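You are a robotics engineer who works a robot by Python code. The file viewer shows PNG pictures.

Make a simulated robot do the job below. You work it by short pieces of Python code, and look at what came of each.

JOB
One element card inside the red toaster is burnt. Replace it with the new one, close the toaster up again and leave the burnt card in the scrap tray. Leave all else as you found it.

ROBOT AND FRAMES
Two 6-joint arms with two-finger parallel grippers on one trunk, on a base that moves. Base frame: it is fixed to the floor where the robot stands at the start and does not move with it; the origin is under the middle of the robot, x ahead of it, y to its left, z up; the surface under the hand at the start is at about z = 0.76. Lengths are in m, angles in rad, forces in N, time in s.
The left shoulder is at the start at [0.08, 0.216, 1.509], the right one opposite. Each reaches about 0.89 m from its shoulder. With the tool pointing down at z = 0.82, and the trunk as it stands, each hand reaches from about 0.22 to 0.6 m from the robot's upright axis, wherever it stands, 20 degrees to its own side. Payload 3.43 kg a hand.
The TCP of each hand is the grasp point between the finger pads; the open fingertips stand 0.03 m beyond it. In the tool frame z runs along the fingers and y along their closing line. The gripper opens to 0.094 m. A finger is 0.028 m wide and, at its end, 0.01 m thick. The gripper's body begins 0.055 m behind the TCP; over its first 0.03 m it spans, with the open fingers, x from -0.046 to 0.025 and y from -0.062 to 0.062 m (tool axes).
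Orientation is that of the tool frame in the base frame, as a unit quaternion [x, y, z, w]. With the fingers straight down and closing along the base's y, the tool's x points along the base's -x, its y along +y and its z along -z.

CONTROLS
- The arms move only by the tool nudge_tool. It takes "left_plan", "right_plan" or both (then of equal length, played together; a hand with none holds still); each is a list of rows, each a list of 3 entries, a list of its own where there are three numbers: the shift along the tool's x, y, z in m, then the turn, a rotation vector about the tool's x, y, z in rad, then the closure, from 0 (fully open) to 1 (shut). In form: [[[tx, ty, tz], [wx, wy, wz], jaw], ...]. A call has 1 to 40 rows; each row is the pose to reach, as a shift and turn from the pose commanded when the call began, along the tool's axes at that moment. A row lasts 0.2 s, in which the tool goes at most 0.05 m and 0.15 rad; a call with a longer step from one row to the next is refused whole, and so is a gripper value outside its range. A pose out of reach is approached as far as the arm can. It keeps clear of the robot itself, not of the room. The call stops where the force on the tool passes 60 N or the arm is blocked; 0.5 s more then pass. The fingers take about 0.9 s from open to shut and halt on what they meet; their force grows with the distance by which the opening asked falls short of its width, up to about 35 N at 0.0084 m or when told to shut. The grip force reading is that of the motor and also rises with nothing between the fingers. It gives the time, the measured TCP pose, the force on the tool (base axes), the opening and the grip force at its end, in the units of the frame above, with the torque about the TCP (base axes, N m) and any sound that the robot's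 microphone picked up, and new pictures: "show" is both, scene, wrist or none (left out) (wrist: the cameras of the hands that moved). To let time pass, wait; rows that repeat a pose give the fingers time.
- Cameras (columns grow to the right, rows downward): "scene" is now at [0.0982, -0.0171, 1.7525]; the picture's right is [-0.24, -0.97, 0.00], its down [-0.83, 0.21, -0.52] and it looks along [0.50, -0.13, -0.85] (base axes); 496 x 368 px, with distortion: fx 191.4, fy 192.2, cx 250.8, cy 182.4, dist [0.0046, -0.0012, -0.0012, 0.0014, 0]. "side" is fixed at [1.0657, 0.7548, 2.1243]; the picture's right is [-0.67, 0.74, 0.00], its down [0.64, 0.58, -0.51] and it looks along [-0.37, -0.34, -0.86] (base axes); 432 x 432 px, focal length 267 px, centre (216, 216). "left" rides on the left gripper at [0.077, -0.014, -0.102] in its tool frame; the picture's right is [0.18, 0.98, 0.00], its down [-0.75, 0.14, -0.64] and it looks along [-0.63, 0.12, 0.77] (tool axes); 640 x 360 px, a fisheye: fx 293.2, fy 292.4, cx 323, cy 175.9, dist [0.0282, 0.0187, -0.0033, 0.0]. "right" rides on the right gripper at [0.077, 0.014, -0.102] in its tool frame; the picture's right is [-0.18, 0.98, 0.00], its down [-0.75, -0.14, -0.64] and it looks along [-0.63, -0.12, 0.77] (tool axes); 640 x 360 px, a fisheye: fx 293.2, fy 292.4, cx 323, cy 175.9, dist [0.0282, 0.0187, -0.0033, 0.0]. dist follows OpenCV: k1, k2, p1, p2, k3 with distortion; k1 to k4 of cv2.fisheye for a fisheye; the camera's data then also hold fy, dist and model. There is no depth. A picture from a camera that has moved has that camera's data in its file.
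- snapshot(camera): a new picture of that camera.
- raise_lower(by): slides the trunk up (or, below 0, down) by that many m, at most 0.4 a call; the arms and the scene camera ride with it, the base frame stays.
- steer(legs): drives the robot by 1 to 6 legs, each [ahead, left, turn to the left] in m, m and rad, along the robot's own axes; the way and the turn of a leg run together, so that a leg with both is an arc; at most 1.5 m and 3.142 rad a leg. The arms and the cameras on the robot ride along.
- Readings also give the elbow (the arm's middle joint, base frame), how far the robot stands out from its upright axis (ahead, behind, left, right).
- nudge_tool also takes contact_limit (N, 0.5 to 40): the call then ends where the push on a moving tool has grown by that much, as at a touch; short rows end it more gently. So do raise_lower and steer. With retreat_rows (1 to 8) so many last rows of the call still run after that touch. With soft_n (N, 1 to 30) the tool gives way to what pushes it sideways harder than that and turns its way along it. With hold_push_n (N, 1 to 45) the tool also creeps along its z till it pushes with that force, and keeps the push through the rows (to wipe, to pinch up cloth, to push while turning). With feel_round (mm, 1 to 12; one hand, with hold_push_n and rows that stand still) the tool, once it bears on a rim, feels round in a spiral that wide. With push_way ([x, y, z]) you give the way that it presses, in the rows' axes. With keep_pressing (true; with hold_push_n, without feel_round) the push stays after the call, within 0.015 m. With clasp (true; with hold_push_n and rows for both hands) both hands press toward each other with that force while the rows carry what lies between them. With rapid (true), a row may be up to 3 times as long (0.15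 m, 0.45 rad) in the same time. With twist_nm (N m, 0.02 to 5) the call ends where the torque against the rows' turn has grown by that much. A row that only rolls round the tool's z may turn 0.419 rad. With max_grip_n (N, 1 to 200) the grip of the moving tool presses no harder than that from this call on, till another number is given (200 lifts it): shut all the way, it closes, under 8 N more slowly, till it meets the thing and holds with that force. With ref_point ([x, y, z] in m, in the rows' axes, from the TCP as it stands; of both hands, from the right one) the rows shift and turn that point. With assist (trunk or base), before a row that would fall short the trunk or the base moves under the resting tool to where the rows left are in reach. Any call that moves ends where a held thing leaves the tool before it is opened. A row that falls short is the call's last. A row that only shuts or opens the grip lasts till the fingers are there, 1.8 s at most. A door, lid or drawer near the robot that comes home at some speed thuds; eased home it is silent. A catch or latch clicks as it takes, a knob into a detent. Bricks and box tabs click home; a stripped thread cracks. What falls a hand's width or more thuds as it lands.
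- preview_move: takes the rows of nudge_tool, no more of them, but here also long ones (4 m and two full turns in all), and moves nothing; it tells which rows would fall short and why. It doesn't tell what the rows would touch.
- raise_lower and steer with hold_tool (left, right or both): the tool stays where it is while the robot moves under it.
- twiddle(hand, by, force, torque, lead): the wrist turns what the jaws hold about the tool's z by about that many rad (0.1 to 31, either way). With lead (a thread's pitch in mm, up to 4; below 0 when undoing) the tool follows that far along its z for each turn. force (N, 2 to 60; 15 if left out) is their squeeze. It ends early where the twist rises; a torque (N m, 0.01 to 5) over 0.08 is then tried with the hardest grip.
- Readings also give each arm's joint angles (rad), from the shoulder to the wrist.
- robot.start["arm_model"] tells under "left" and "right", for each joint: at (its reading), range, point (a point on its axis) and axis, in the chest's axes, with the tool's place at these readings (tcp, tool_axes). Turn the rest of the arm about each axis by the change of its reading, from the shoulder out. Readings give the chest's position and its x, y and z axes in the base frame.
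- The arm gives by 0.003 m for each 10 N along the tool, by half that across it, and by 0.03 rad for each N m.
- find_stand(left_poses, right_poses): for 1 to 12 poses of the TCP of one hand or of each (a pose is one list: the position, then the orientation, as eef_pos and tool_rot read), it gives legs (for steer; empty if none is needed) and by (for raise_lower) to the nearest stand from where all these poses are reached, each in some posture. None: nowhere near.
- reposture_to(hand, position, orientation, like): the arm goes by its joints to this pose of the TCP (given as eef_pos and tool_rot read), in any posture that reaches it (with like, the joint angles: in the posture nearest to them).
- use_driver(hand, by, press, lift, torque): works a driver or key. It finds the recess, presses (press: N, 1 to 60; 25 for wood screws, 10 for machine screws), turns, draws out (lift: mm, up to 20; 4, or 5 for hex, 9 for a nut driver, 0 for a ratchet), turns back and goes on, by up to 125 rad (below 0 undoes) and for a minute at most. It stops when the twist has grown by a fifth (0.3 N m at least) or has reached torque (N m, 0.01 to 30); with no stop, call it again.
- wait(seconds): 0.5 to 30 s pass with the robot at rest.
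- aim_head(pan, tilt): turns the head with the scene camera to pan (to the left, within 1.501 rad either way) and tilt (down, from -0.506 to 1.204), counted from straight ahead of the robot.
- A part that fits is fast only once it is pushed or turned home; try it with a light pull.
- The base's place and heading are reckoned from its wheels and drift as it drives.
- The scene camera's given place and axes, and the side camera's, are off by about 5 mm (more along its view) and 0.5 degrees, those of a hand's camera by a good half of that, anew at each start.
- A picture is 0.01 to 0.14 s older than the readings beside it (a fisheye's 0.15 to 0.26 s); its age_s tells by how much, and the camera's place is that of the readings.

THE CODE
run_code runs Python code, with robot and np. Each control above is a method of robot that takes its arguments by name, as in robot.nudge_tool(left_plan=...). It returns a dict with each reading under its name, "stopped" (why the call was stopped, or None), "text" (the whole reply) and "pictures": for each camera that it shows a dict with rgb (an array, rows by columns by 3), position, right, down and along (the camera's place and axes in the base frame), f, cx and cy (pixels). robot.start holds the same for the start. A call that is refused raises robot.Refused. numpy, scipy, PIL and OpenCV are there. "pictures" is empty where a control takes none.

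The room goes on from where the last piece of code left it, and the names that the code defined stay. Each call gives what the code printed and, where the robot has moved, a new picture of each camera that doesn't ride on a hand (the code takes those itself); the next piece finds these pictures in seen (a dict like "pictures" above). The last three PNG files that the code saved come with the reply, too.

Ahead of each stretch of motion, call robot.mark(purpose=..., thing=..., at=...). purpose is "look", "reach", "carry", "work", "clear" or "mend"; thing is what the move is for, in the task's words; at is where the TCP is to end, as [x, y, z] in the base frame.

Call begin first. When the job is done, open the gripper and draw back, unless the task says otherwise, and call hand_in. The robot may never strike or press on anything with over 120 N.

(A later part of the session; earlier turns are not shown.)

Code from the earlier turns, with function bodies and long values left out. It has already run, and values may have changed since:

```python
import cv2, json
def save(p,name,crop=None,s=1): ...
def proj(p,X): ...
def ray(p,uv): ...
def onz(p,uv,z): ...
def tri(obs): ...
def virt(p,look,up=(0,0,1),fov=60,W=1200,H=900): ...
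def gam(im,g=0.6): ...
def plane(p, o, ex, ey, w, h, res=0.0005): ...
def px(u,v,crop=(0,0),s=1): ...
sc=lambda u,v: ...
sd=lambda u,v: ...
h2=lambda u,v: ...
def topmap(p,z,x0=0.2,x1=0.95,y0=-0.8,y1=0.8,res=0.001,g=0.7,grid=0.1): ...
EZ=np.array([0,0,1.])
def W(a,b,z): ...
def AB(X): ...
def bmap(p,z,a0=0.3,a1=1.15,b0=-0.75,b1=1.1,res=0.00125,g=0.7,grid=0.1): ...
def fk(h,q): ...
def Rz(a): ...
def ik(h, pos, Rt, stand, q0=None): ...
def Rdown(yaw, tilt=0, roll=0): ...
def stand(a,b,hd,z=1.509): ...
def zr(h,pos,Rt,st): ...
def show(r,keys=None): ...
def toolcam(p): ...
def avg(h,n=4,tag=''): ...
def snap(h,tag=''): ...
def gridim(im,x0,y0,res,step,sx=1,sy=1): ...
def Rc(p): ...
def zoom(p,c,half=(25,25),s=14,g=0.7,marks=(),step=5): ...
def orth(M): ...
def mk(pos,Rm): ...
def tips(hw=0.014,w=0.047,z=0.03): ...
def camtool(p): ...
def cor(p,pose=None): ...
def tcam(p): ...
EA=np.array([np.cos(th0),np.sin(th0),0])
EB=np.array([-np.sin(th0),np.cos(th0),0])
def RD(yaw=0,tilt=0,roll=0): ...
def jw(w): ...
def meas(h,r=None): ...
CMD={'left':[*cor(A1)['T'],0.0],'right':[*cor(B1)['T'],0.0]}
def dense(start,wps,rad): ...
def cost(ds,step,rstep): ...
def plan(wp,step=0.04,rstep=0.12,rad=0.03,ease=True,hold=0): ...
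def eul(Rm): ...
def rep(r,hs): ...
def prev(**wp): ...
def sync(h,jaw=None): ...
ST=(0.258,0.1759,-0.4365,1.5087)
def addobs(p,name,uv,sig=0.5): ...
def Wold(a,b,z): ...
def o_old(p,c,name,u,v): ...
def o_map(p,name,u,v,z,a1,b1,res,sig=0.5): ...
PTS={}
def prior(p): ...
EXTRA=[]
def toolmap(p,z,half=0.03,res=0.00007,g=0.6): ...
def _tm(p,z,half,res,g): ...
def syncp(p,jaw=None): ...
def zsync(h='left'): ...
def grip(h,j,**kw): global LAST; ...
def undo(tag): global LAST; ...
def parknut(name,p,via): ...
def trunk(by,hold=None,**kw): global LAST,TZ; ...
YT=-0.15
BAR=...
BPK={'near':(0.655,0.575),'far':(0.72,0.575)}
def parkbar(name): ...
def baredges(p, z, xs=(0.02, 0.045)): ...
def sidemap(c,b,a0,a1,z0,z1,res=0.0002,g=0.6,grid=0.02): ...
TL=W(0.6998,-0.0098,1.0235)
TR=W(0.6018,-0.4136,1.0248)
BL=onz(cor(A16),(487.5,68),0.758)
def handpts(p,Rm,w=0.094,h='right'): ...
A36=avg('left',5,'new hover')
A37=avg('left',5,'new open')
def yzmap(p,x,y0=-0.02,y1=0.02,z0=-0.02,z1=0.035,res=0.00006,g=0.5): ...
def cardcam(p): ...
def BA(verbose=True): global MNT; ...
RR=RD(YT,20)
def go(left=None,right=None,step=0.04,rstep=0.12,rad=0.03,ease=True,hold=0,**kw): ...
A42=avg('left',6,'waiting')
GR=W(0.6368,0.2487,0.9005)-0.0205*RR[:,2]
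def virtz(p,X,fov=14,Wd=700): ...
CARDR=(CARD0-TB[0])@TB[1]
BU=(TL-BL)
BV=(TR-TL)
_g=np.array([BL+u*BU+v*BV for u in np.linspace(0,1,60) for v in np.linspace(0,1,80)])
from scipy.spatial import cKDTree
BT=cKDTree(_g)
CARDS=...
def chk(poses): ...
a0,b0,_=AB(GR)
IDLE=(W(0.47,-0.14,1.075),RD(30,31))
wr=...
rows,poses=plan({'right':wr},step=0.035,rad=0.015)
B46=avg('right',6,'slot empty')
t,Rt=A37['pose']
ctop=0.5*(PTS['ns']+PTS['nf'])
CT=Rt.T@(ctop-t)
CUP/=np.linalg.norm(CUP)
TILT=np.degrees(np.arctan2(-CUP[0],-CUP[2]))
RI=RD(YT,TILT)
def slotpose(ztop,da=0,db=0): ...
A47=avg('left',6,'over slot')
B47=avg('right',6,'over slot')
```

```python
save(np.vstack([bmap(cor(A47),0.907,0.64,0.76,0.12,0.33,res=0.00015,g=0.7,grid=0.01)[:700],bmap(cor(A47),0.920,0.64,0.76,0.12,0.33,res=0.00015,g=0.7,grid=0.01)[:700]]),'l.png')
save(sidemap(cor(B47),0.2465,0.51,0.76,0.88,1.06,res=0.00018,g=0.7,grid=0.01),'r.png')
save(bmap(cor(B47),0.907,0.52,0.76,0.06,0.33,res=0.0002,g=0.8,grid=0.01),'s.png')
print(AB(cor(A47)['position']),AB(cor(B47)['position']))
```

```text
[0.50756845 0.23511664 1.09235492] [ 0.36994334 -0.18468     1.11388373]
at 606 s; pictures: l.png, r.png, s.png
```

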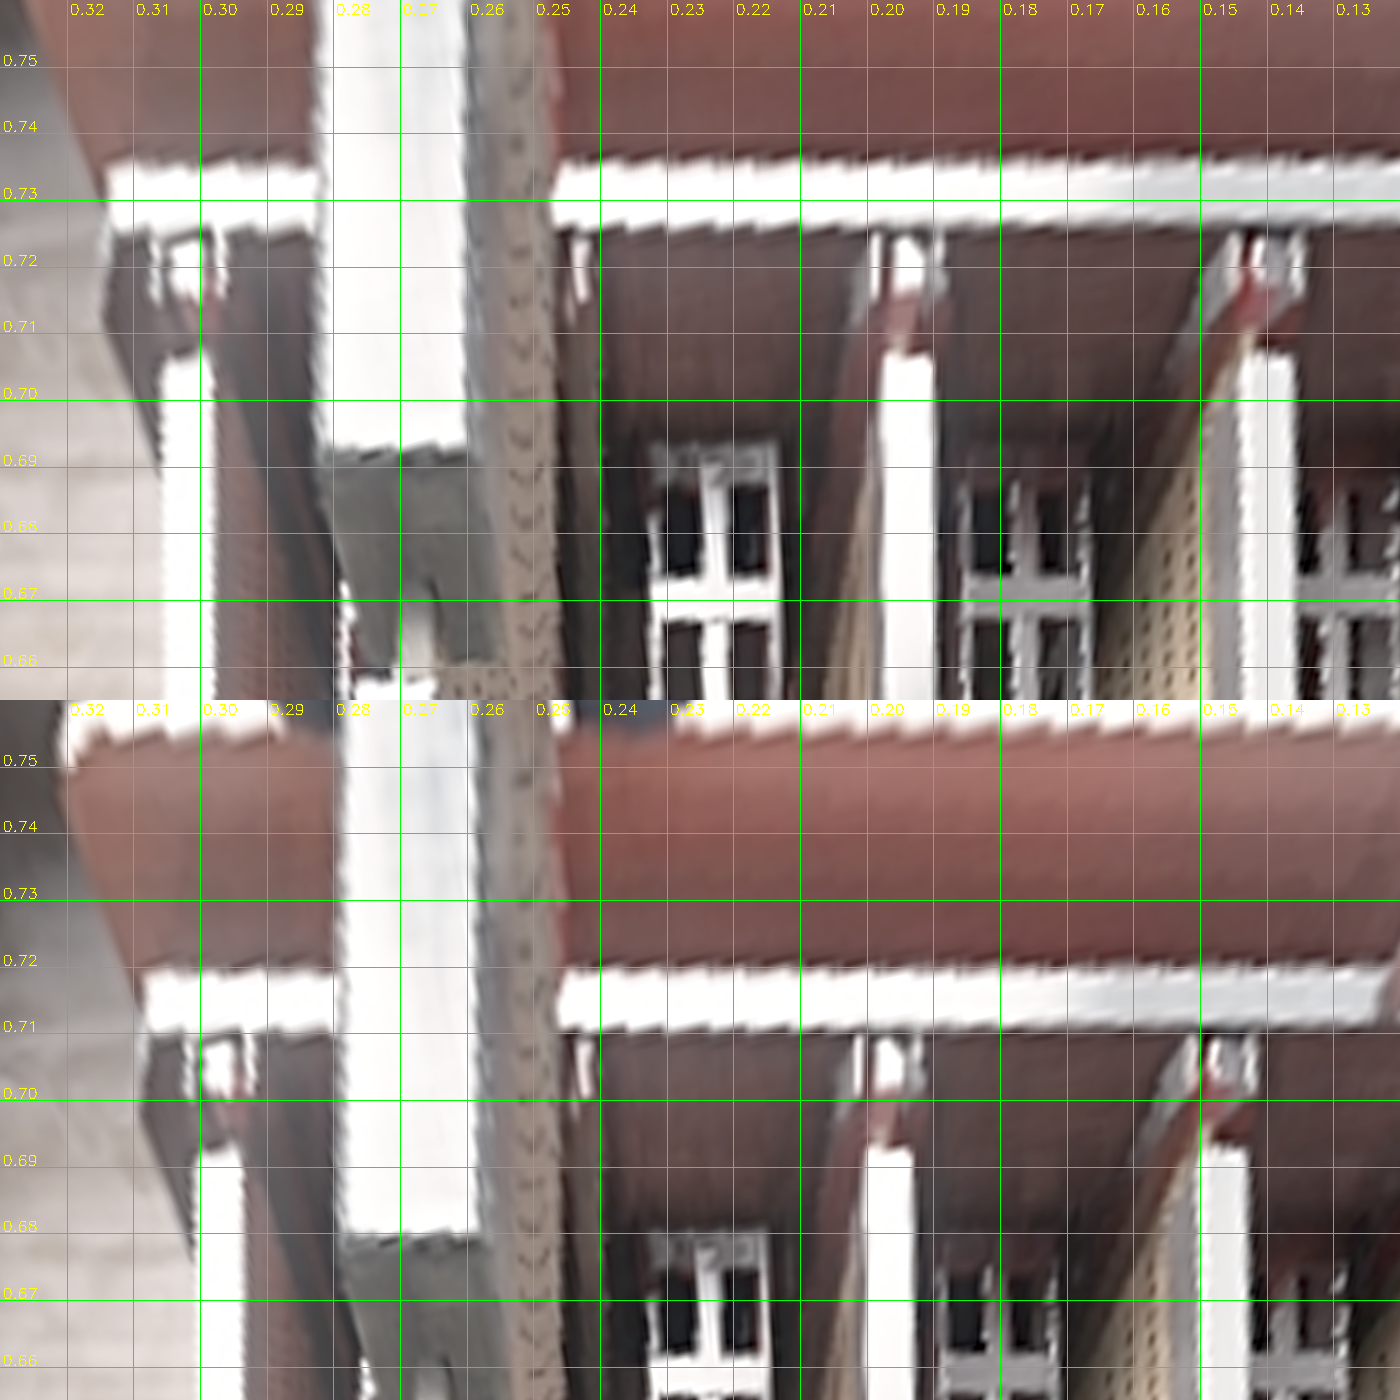

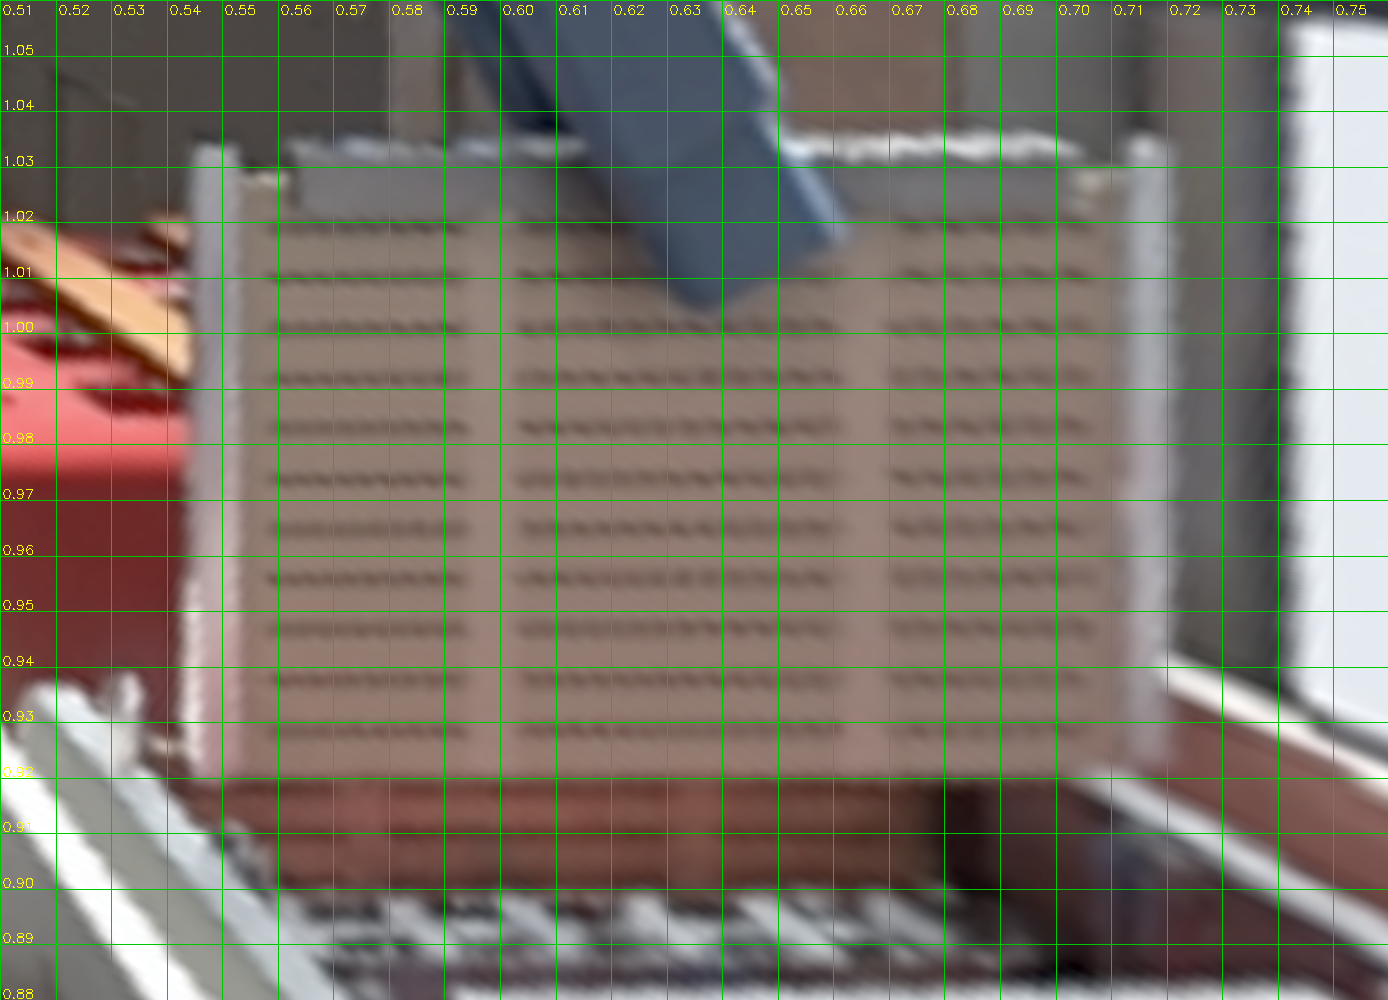

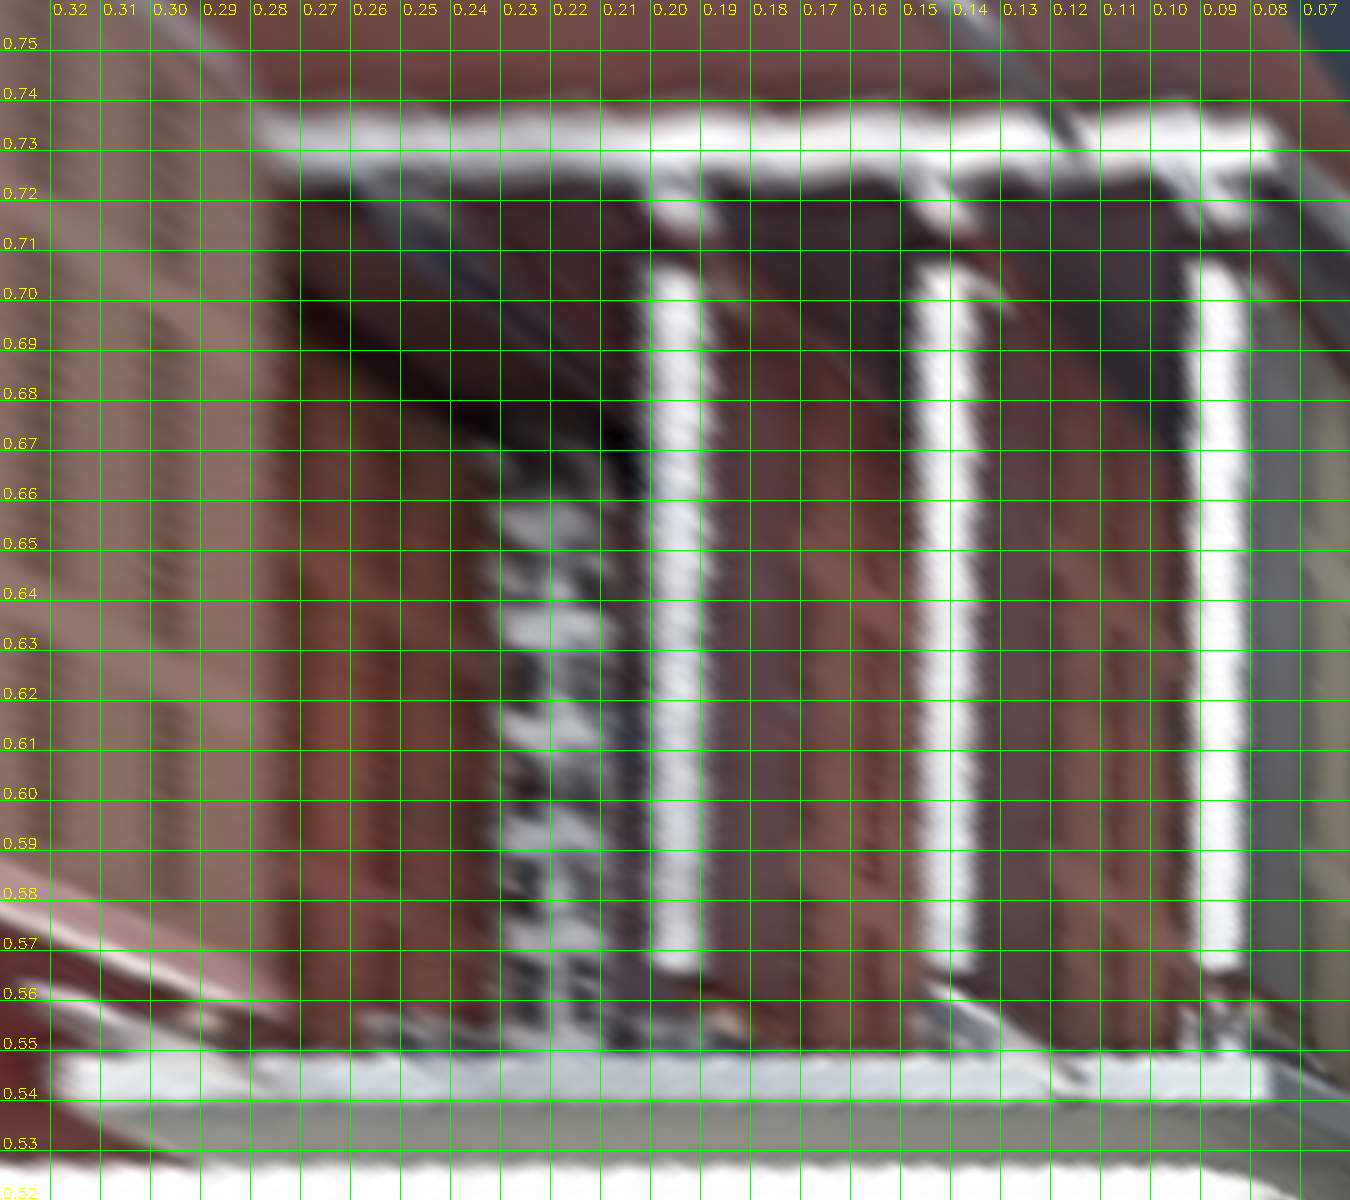

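```python
B47=avg('right',12,'over slot')
c=cor(B47)
ims=[sidemap(c,0.2487,a,a+0.05,0.89,0.96,res=0.00007,g=0.8,grid=0.005) for a in(0.525,0.695)]
save(np.hstack(ims),'r.png')
def prof(c,P0,dirv,n,wid,widv,res=0.0001):
    im=plane(c,P0-widv*wid/2,dirv,widv,n,wid,res).astype(float).mean(0);return np.arange(im.shape[0])*res,im
# edges of the two inner plates (z=0.907) and of the card's light bands, in the right picture
for nm,a0_ in(('near plate',0.53),('far plate',0.718)):
    s,im=prof(c,W(a0_,0.225,0.907),EA,0.028,0.02,EB);v=im.mean(1);h=(v.max()+np.percentile(v,20))/2;i=np.where(v>h)[0];print(nm,a0_+s[i[0]],a0_+s[i[-1]])
for z in(0.935,0.965,0.995):
    s,im=prof(c,W(0.53,0.2477,z),EA,0.21,0.027,EZ);v=cv2.GaussianBlur(im.mean(1)[None],(0,0),6)[0]
    out=[]
    for a_ in(0.599,0.667):
        m=np.abs(0.53+s-a_)<0.012;w=np.clip(v[m]-np.percentile(v[m],35),0,None);out.append((w*(0.53+s[m])).sum()/w.sum())
    print(z,np.round(out,4),np.round(np.mean(out),4))
# same bands on the right-hand card in the toaster
for z in(0.83,0.86):
    s,im=prof(c,W(0.53,0.0857,z),EA,0.21,0.027,EZ);v=cv2.GaussianBlur(im.mean(1)[None],(0,0),6)[0];out=[]
    for a_ in(0.602,0.670):
        m=np.abs(0.53+s-a_)<0.012;w=np.clip(v[m]-np.percentile(v[m],35),0,None);out.append((w*(0.53+s[m])).sum()/w.sum())
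    print('card5',z,np.round(out,4),np.round(np.mean(out),4))
```

```text
near plate 0.5405 0.5485
far plate 0.7267 0.7367
0.935 [0.5992 0.6663] 0.6328
0.965 [0.5992 0.6664] 0.6328
0.995 [0.5989 0.6667] 0.6328
card5 0.83 [0.6028 0.6693] 0.6361
card5 0.86 [0.6029 0.6694] 0.6361
at 606 s; pictures: r.png
```

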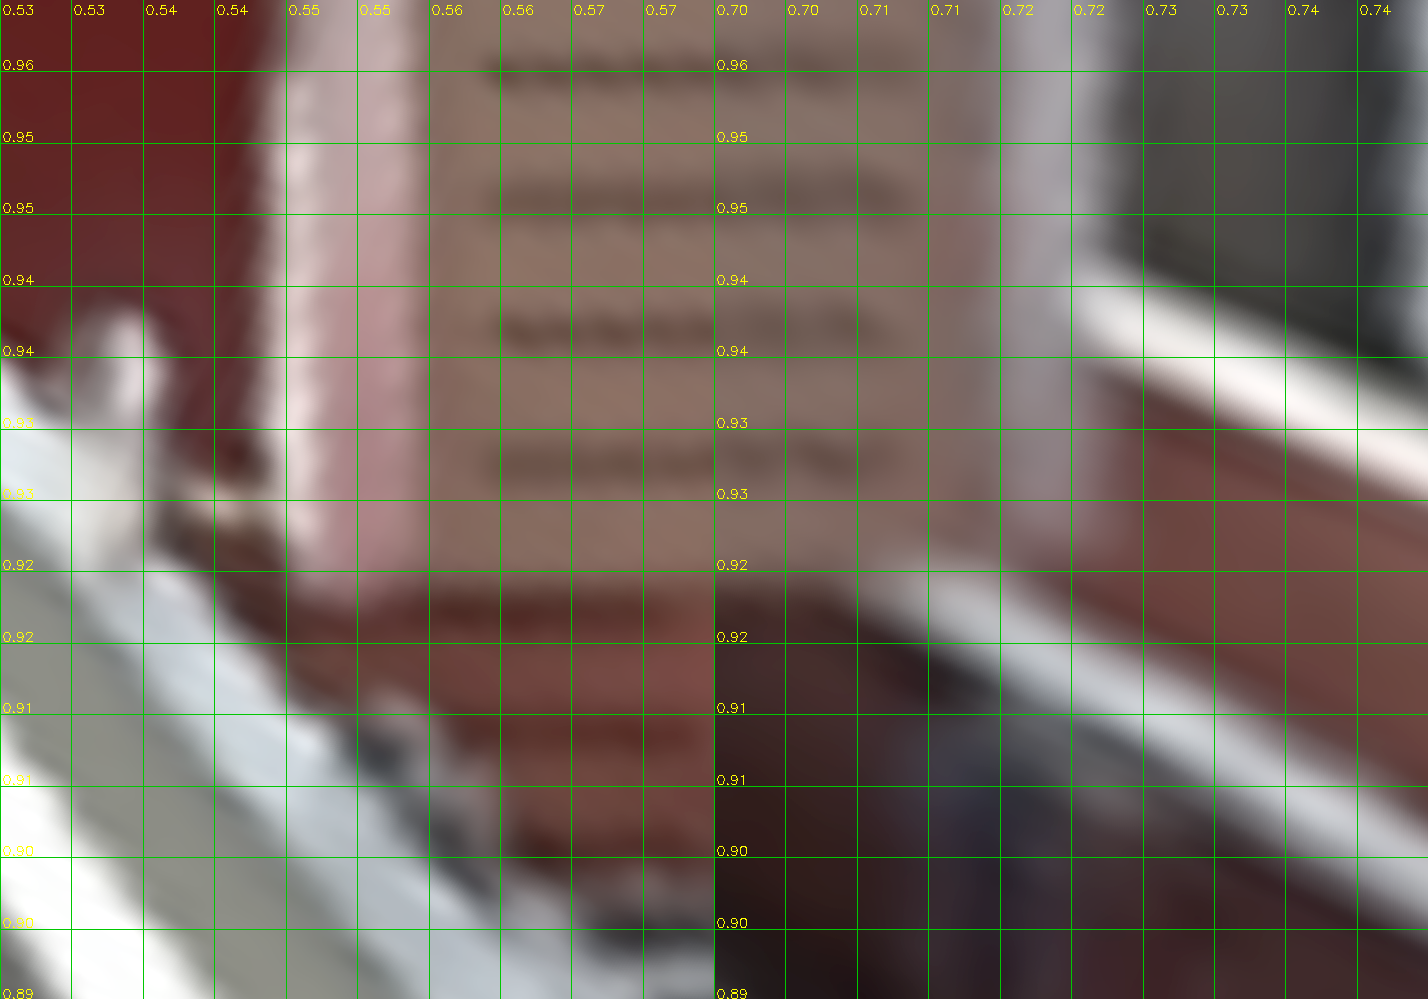

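```python
p0,R0,_=CMD['left']
go(left=[(p0+W(0.003,0.0006,-0.008),R0,1.0)],step=0.004,ease=False,hold=1)
A48=avg('left',6,'over slot 2');B48=avg('right',10,'over slot 2')
print(AB(prior(A48)[0]),eul(prior(A48)[1]))
c=cor(B48,cor(B47)['T'])
def bands(c,b,z,guess):
    s,im=prof(c,W(0.53,b,z),EA,0.21,0.027,EZ);v=cv2.GaussianBlur(im.mean(1)[None],(0,0),6)[0];out=[]
    for a_ in(guess-0.0335,guess+0.0335):
        m=np.abs(0.53+s-a_)<0.012;w=np.clip(v[m]-np.percentile(v[m],35),0,None);out.append((w*(0.53+s[m])).sum()/w.sum())
    return round(np.mean(out),4)
print([bands(c,0.2483,z,0.636) for z in(0.927,0.957,0.987)],[bands(c,0.0857,z,0.636) for z in(0.83,0.86)])
save(np.hstack([sidemap(c,0.2487,a,a+0.05,0.89,0.96,res=0.00007,g=0.8,grid=0.005) for a in(0.525,0.695)]),'r.png')
save(bmap(cor(A48),0.909,0.64,0.76,0.17,0.32,res=0.0001,g=0.7,grid=0.01),'l.png')
```

```text
t 607.3 stopped None trunk [-0.84, 0.0]
left ab [0.6298 0.2485 1.0327] ypr [-0.29 29.65  0.24] err mm [-0.1 -0.7  0.3] F [0.6 0.2 0.1] M [ 0.03 -0.01 -0.01] w 0.0111 g 35.3 q [-0.693, 0.058, 0.0, 1.833, -0.323, -1.482, 0.649]
  > left joints allow a turn about the tool's z of: [3.665, -2.269]
[0.62954284 0.24838648 1.03269898] [-0.29 29.64  0.22]
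[np.float64(0.6357), np.float64(0.6359), np.float64(0.6362)] [np.float64(0.6357), np.float64(0.6357)]
at 607 s; pictures: scene, side, r.png, l.png
```

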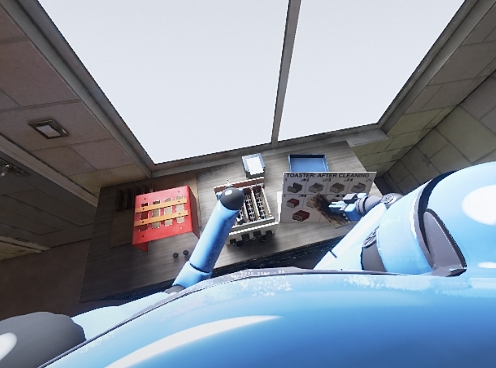

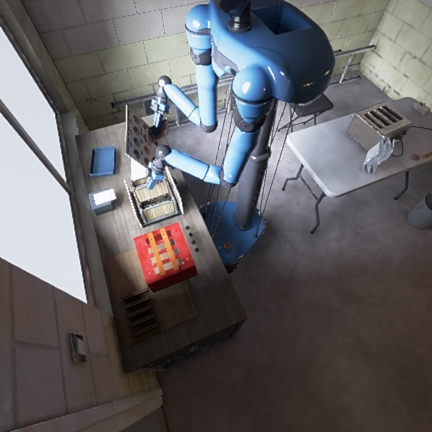

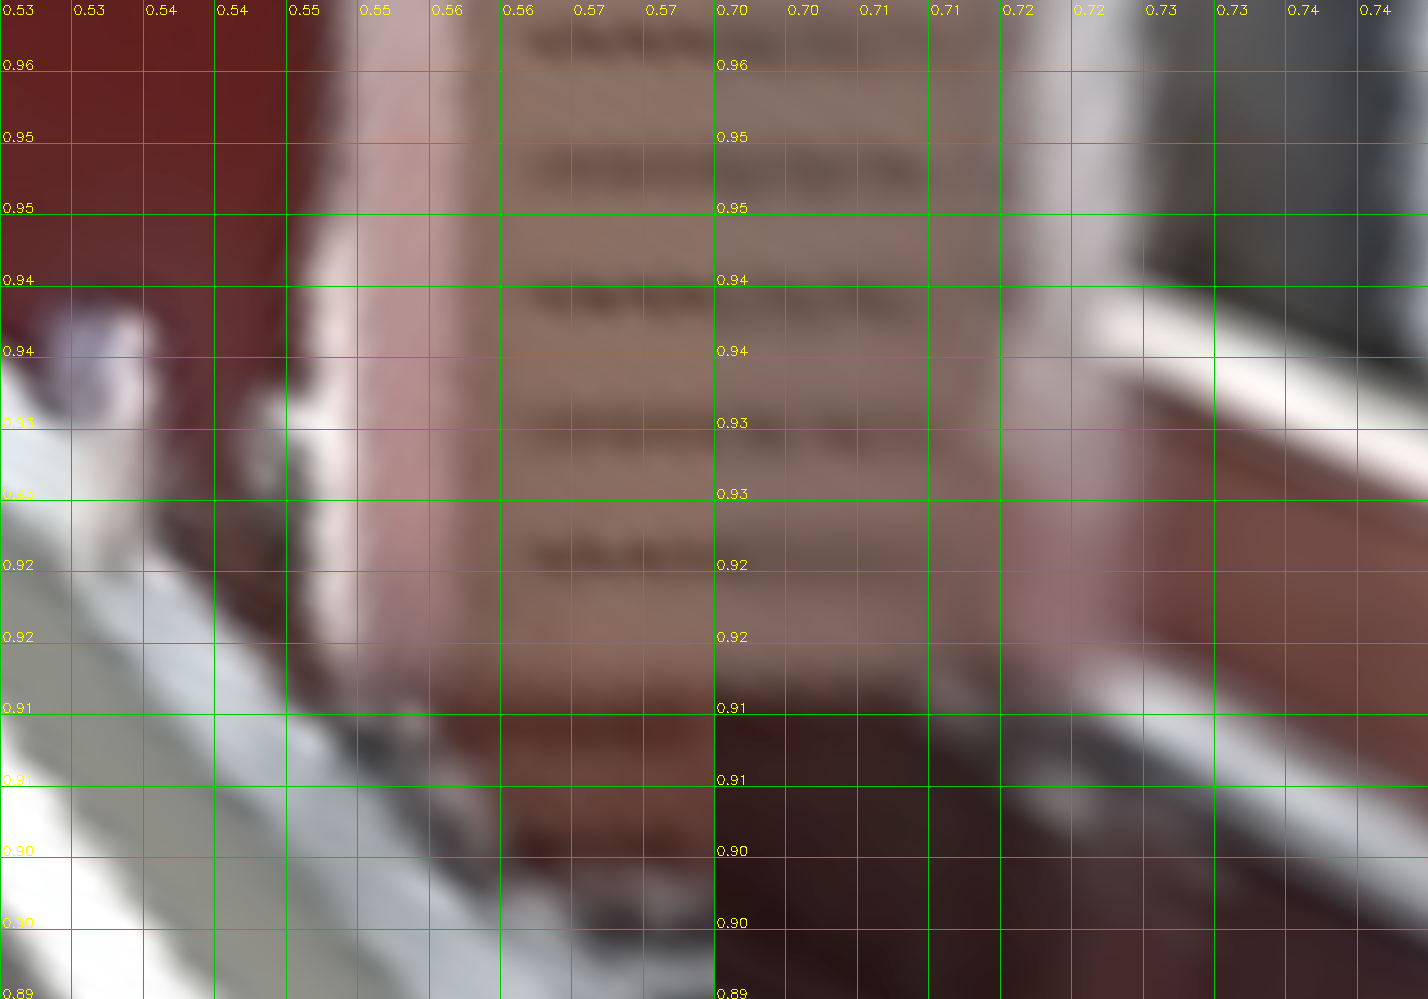

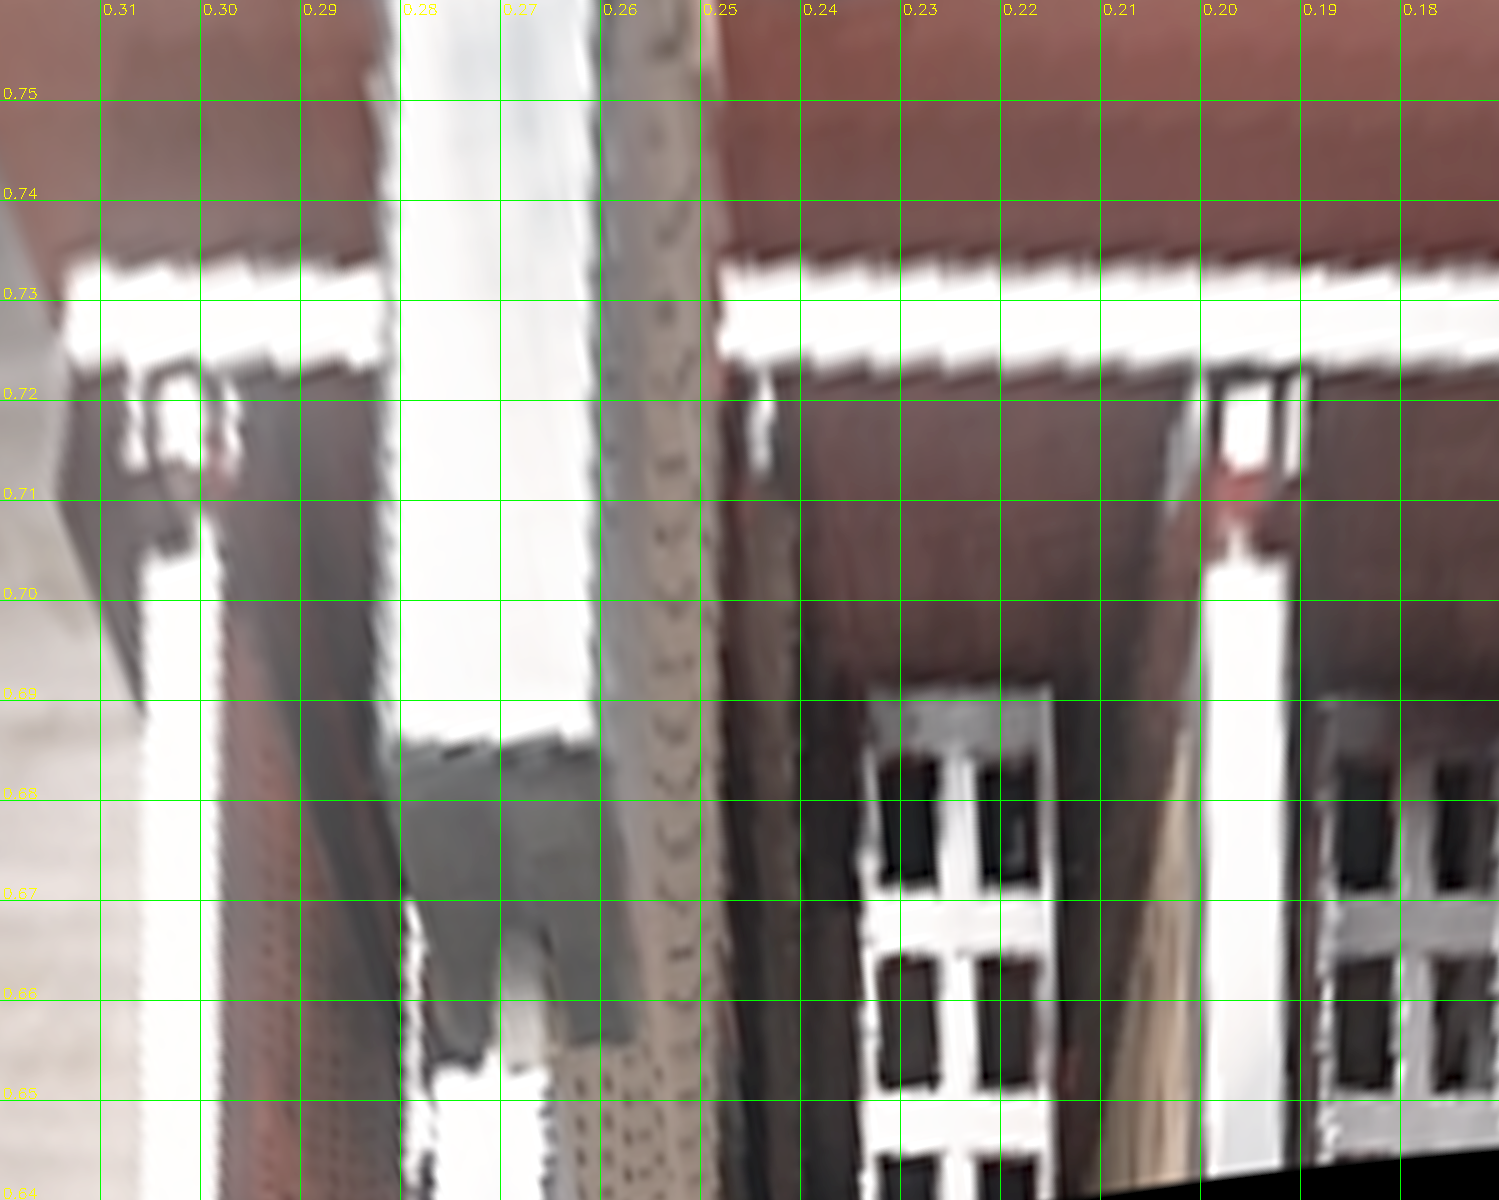

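```python
p0,R0,_=CMD['left']
robot.mark(purpose='work',thing='new element card into its slot',at=(p0+[0,0,-0.119]).tolist())
dz=np.r_[np.arange(0.0025,0.0201,0.0025),np.arange(0.025,0.1101,0.005),np.arange(0.1125,0.1251,0.0025)]
rows=[[(R0.T@np.array([0,0,-d])).tolist(),[0,0,0],1.0] for d in dz]
print(len(rows),robot.preview_move(left_plan=rows)['text'])
r=robot.nudge_tool(left_plan=rows,contact_limit=4);LAST=r
if r['stopped']: zsync()
else: CMD['left'][0]=p0+[0,0,-dz[-1]]
rep(r,['left'])
A49=avg('left',5,'inserted');B49=avg('right',6,'inserted')
save(A49,'l.png',s=2);save(B49,'r.png',crop=(370,30,610,230),s=5)
```

```text
32 every row is in reach
t 614.2 stopped stopped in row 32 (left hand): the force on the tool changed by as much as was asked; the commanded pose now lies on the row's line, as far along as the tool got trunk [-0.838, 0.002]
left ab [0.6292 0.2474 0.914 ] ypr [-0.29 29.65  0.24] err mm [-0.6 -1.8 -0.6] F [0.6 0.7 0.6] M [ 0.    0.02 -0.02] w 0.0111 g 35.0 q [-0.695, 0.052, 0.0, 1.466, -0.358, -1.131, 0.78]
  > left joints allow a turn about the tool's z of: [3.665, -2.094]
  > stopped in row 32 (left hand): the force on the tool changed by as much as was asked; the commanded pose now lies on the row's line, as far along as the tool got
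at 614 s; pictures: scene, side, l.png, r.png
```

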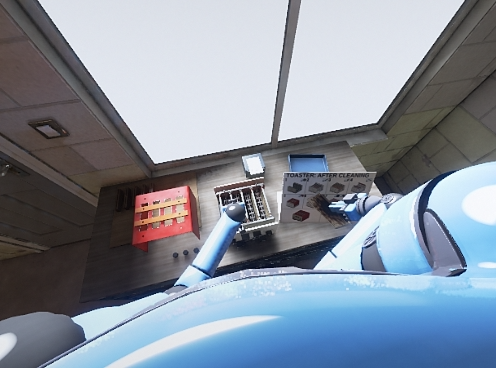

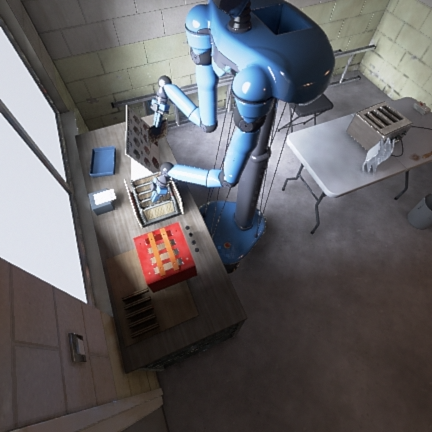

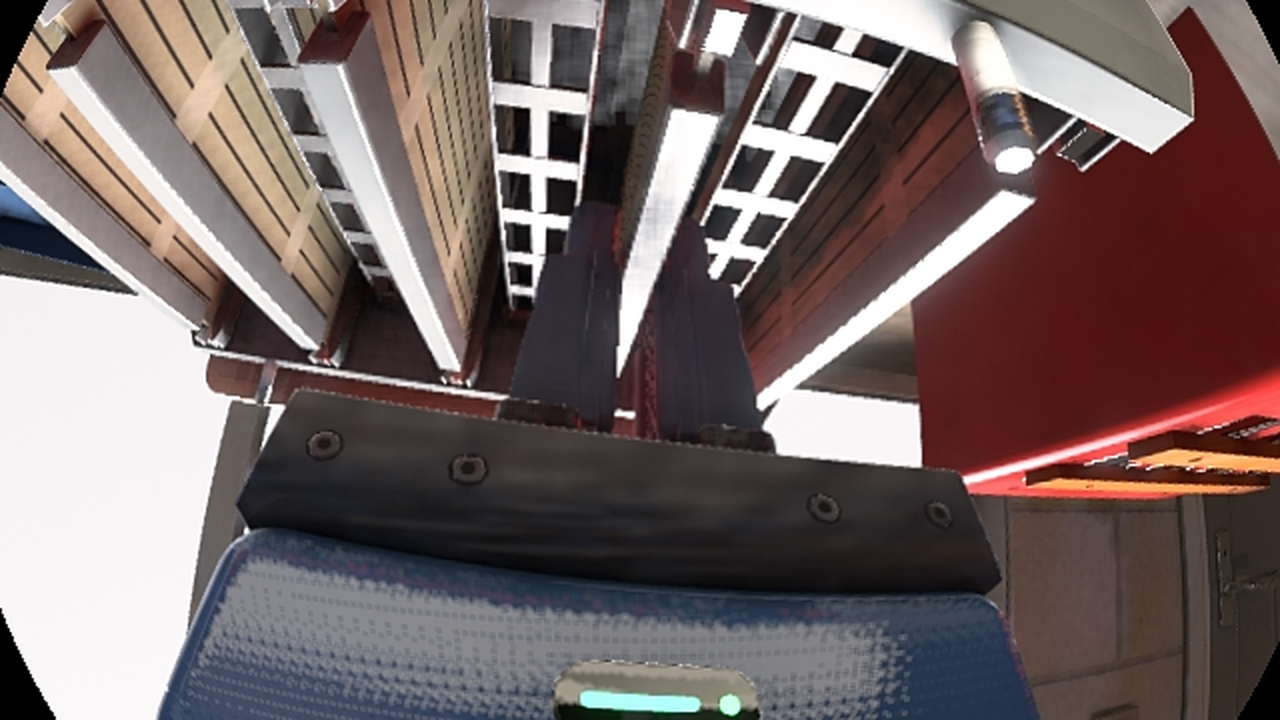

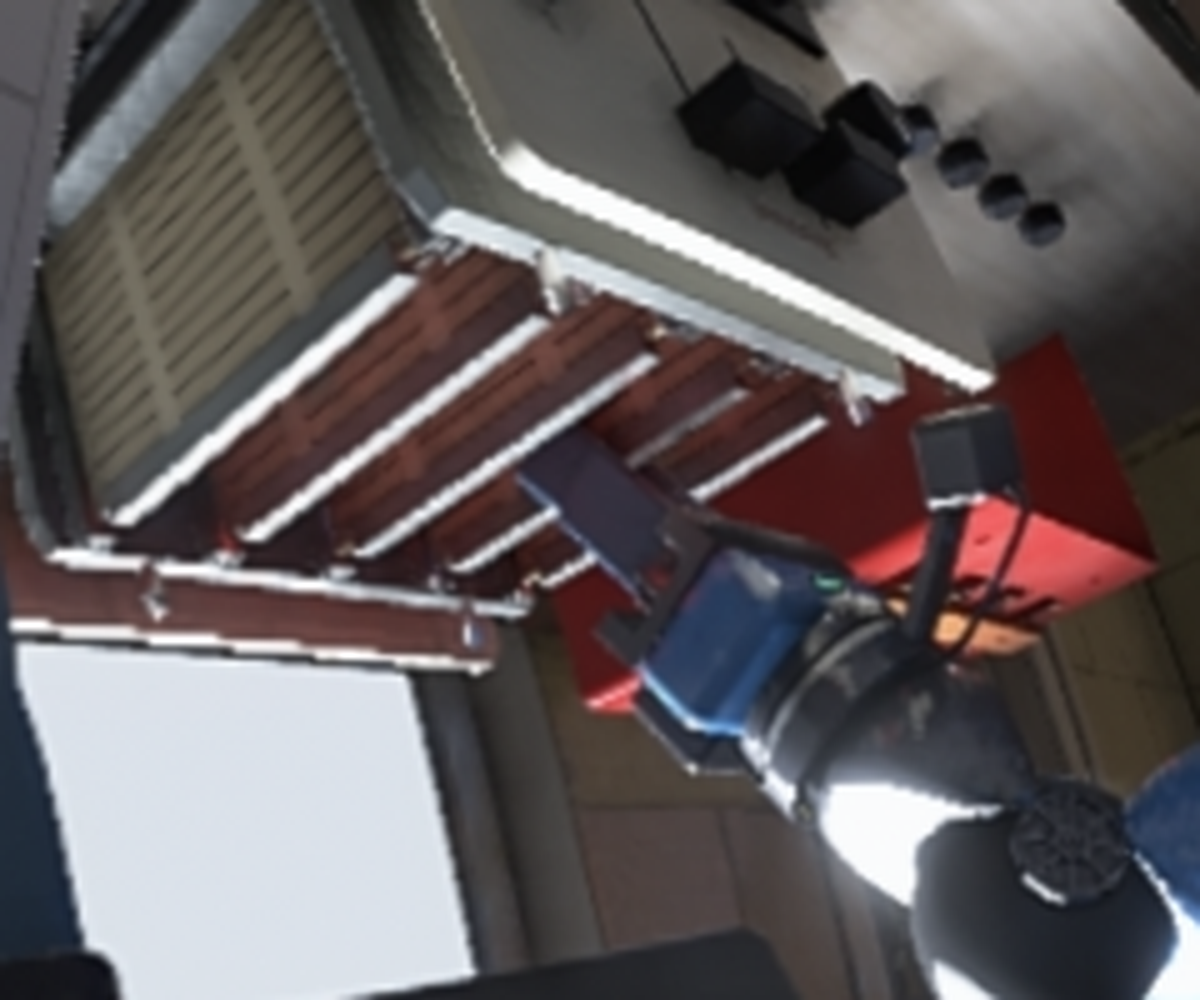

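```python
p=avg('left',3,'seated');save(p,'l.png',s=2)
save(BAR['far']['ppic'],'r.png',s=2)
save(BAR['near']['ppic'],'s.png',s=2)
print(AB(CMD['left'][0]),eul(CMD['left'][1]),AB(p['tp']))
for k in BAR: print(k,AB(BAR[k]['cmd'][0]),eul(BAR[k]['cmd'][1]),AB(prior(BAR[k]['pic'])[0]),eul(prior(BAR[k]['pic'])[1]),AB(prior(BAR[k]['ppic'])[0]),eul(prior(BAR[k]['ppic'])[1]))
```

```text
[0.62982813 0.24922349 0.91455302] [-0.15 29.59 -0.  ] [0.62919968 0.24738977 0.914     ]
near [0.5432    0.1950034 0.9392   ] [-90.15  -0.     0.  ] [0.5424487  0.19383651 0.93955274] [-89.92  -0.12   0.23] [0.65438511 0.57426896 0.9475671 ] [-9.e+01 -4.e-02  4.e-02]
far [0.72932318 0.19380071 0.9395    ] [-90.38  -0.     0.  ] [0.72915477 0.19268686 0.93974392] [-9.038e+01  2.000e-02  1.000e-01] [0.72024896 0.57435314 0.94799389] [-9.035e+01  9.000e-02  9.000e-02]
at 614 s; pictures: l.png, r.png, s.png
```

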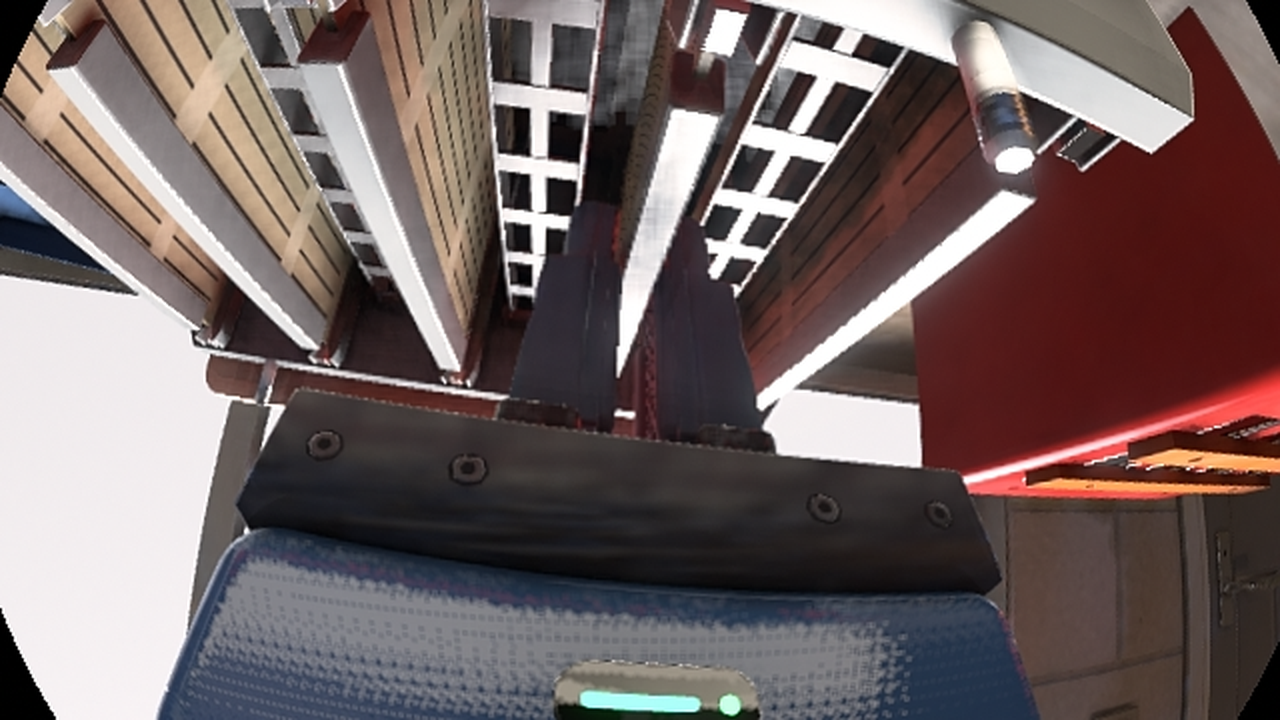

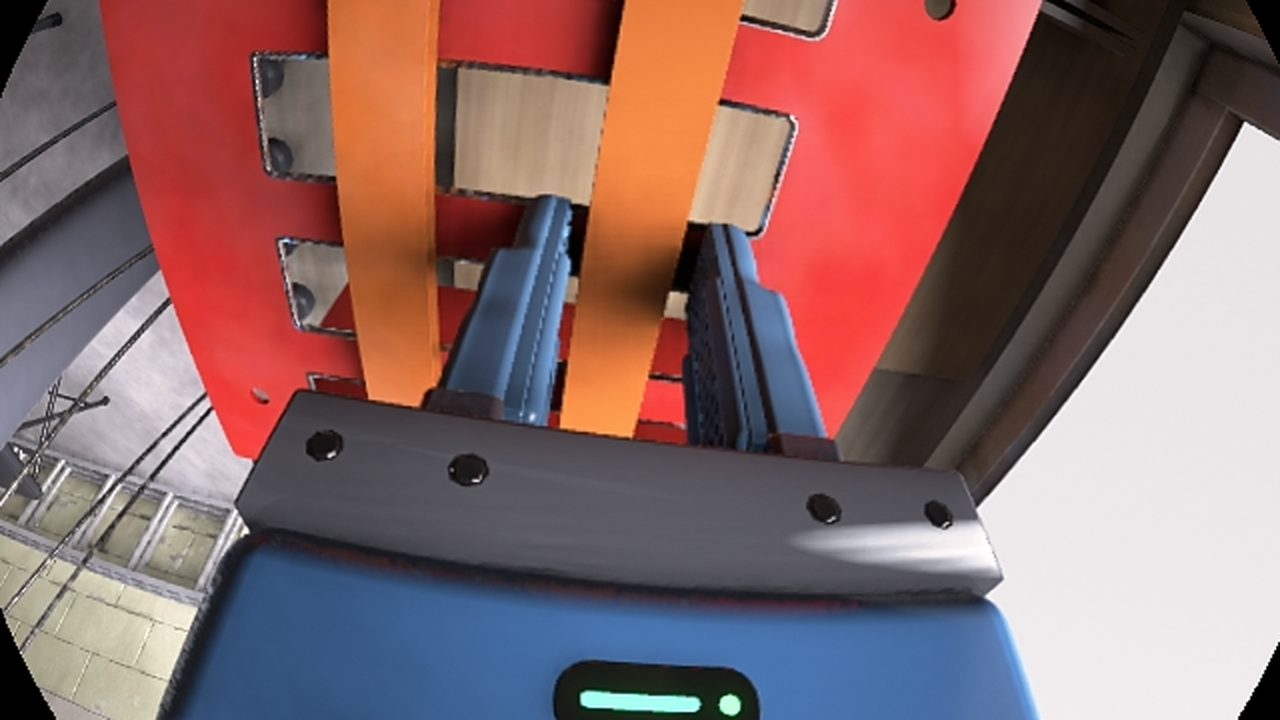

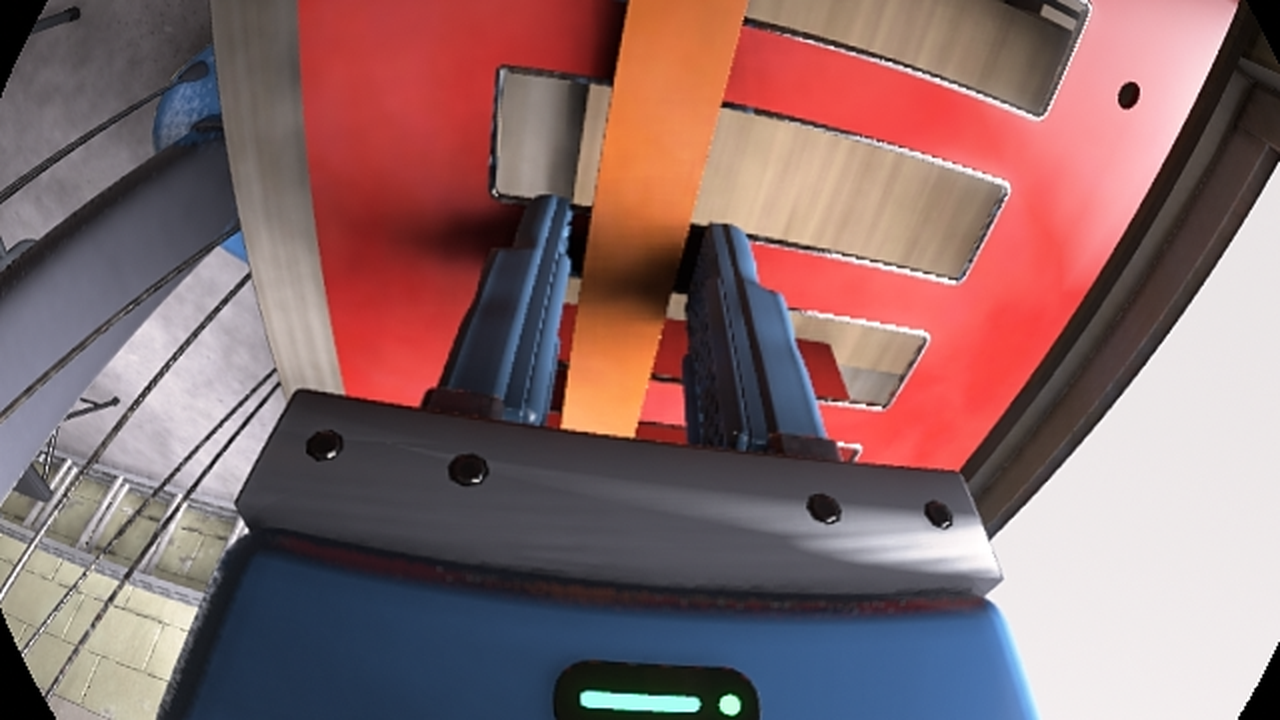

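```python
print(LAST['text'])
p0,R0,_=CMD['left'];a0,b0,z0=AB(p0)
RBF=RD(-90.38);RBN=RD(-90.15)
w=[(W(a0,b0,0.975),R0,jw(0.026)),(W(0.675,0.40,1.01),RD(-45,14),jw(0.032)),(W(*BPK['far'],0.995),RBF,jw(0.034)),(W(*BPK['far'],0.96),RBF,jw(0.034))]
prev(left=w)
pr=avg('right',3,'card in');save(pr,'r.png',s=2)
```

```text
time: 614.2
left_eef_pos: [0.6748, -0.0417, 0.914]
left_tool_rot: [0.211, 0.943, -0.054, 0.25]
left_ft_force: [0.8, 0.4, 0.6]
left_moment: [0.01, 0.02, -0.02]
left_gripper_width: 0.0111
left_grasp_force: 35.0
left_joint angles: [-0.695, 0.052, 0.0, 1.466, -0.358, -1.131, 0.78]
left_elbow: [0.4518, 0.2875, 1.1456]
right_eef_pos: [0.3657, -0.3262, 1.072]
right_tool_rot: [-0.04, 0.963, 0.012, 0.265]
right_ft_force: [-0.8, 0.2, -0.9]
right_moment: [0.0, -0.03, 0.03]
right_gripper_width: 0.0066
right_grasp_force: 35.3
right_joint angles: [1.068, -0.154, 0.0, 2.183, 0.59, -1.97, -1.335]
right_elbow: [0.2417, -0.0333, 1.1401]
left joints allow a turn about the tool's z of: [3.665, -2.094]
trunk travel left (down, up): [-0.838, 0.002]
robot x, y, heading: [0.2637, 0.1764, -0.44]
stands out: [0.494, 0.399, 0.363, 0.525]
chest position: [0.2611, 0.1769, 1.5055]
chest axes: [[0.9064, -0.4224, -0.0001], [0.4224, 0.9064, 0.0001], [0.0, -0.0002, 1.0]]
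head pan, tilt: [-0.246, 1.025]
stopped in row 32 (left hand): the force on the tool changed by as much as was asked; the commanded pose now lies on the row's line, as far along as the tool got
18 rows every row is in reach
at 614 s; pictures: scene, side, r.png
```

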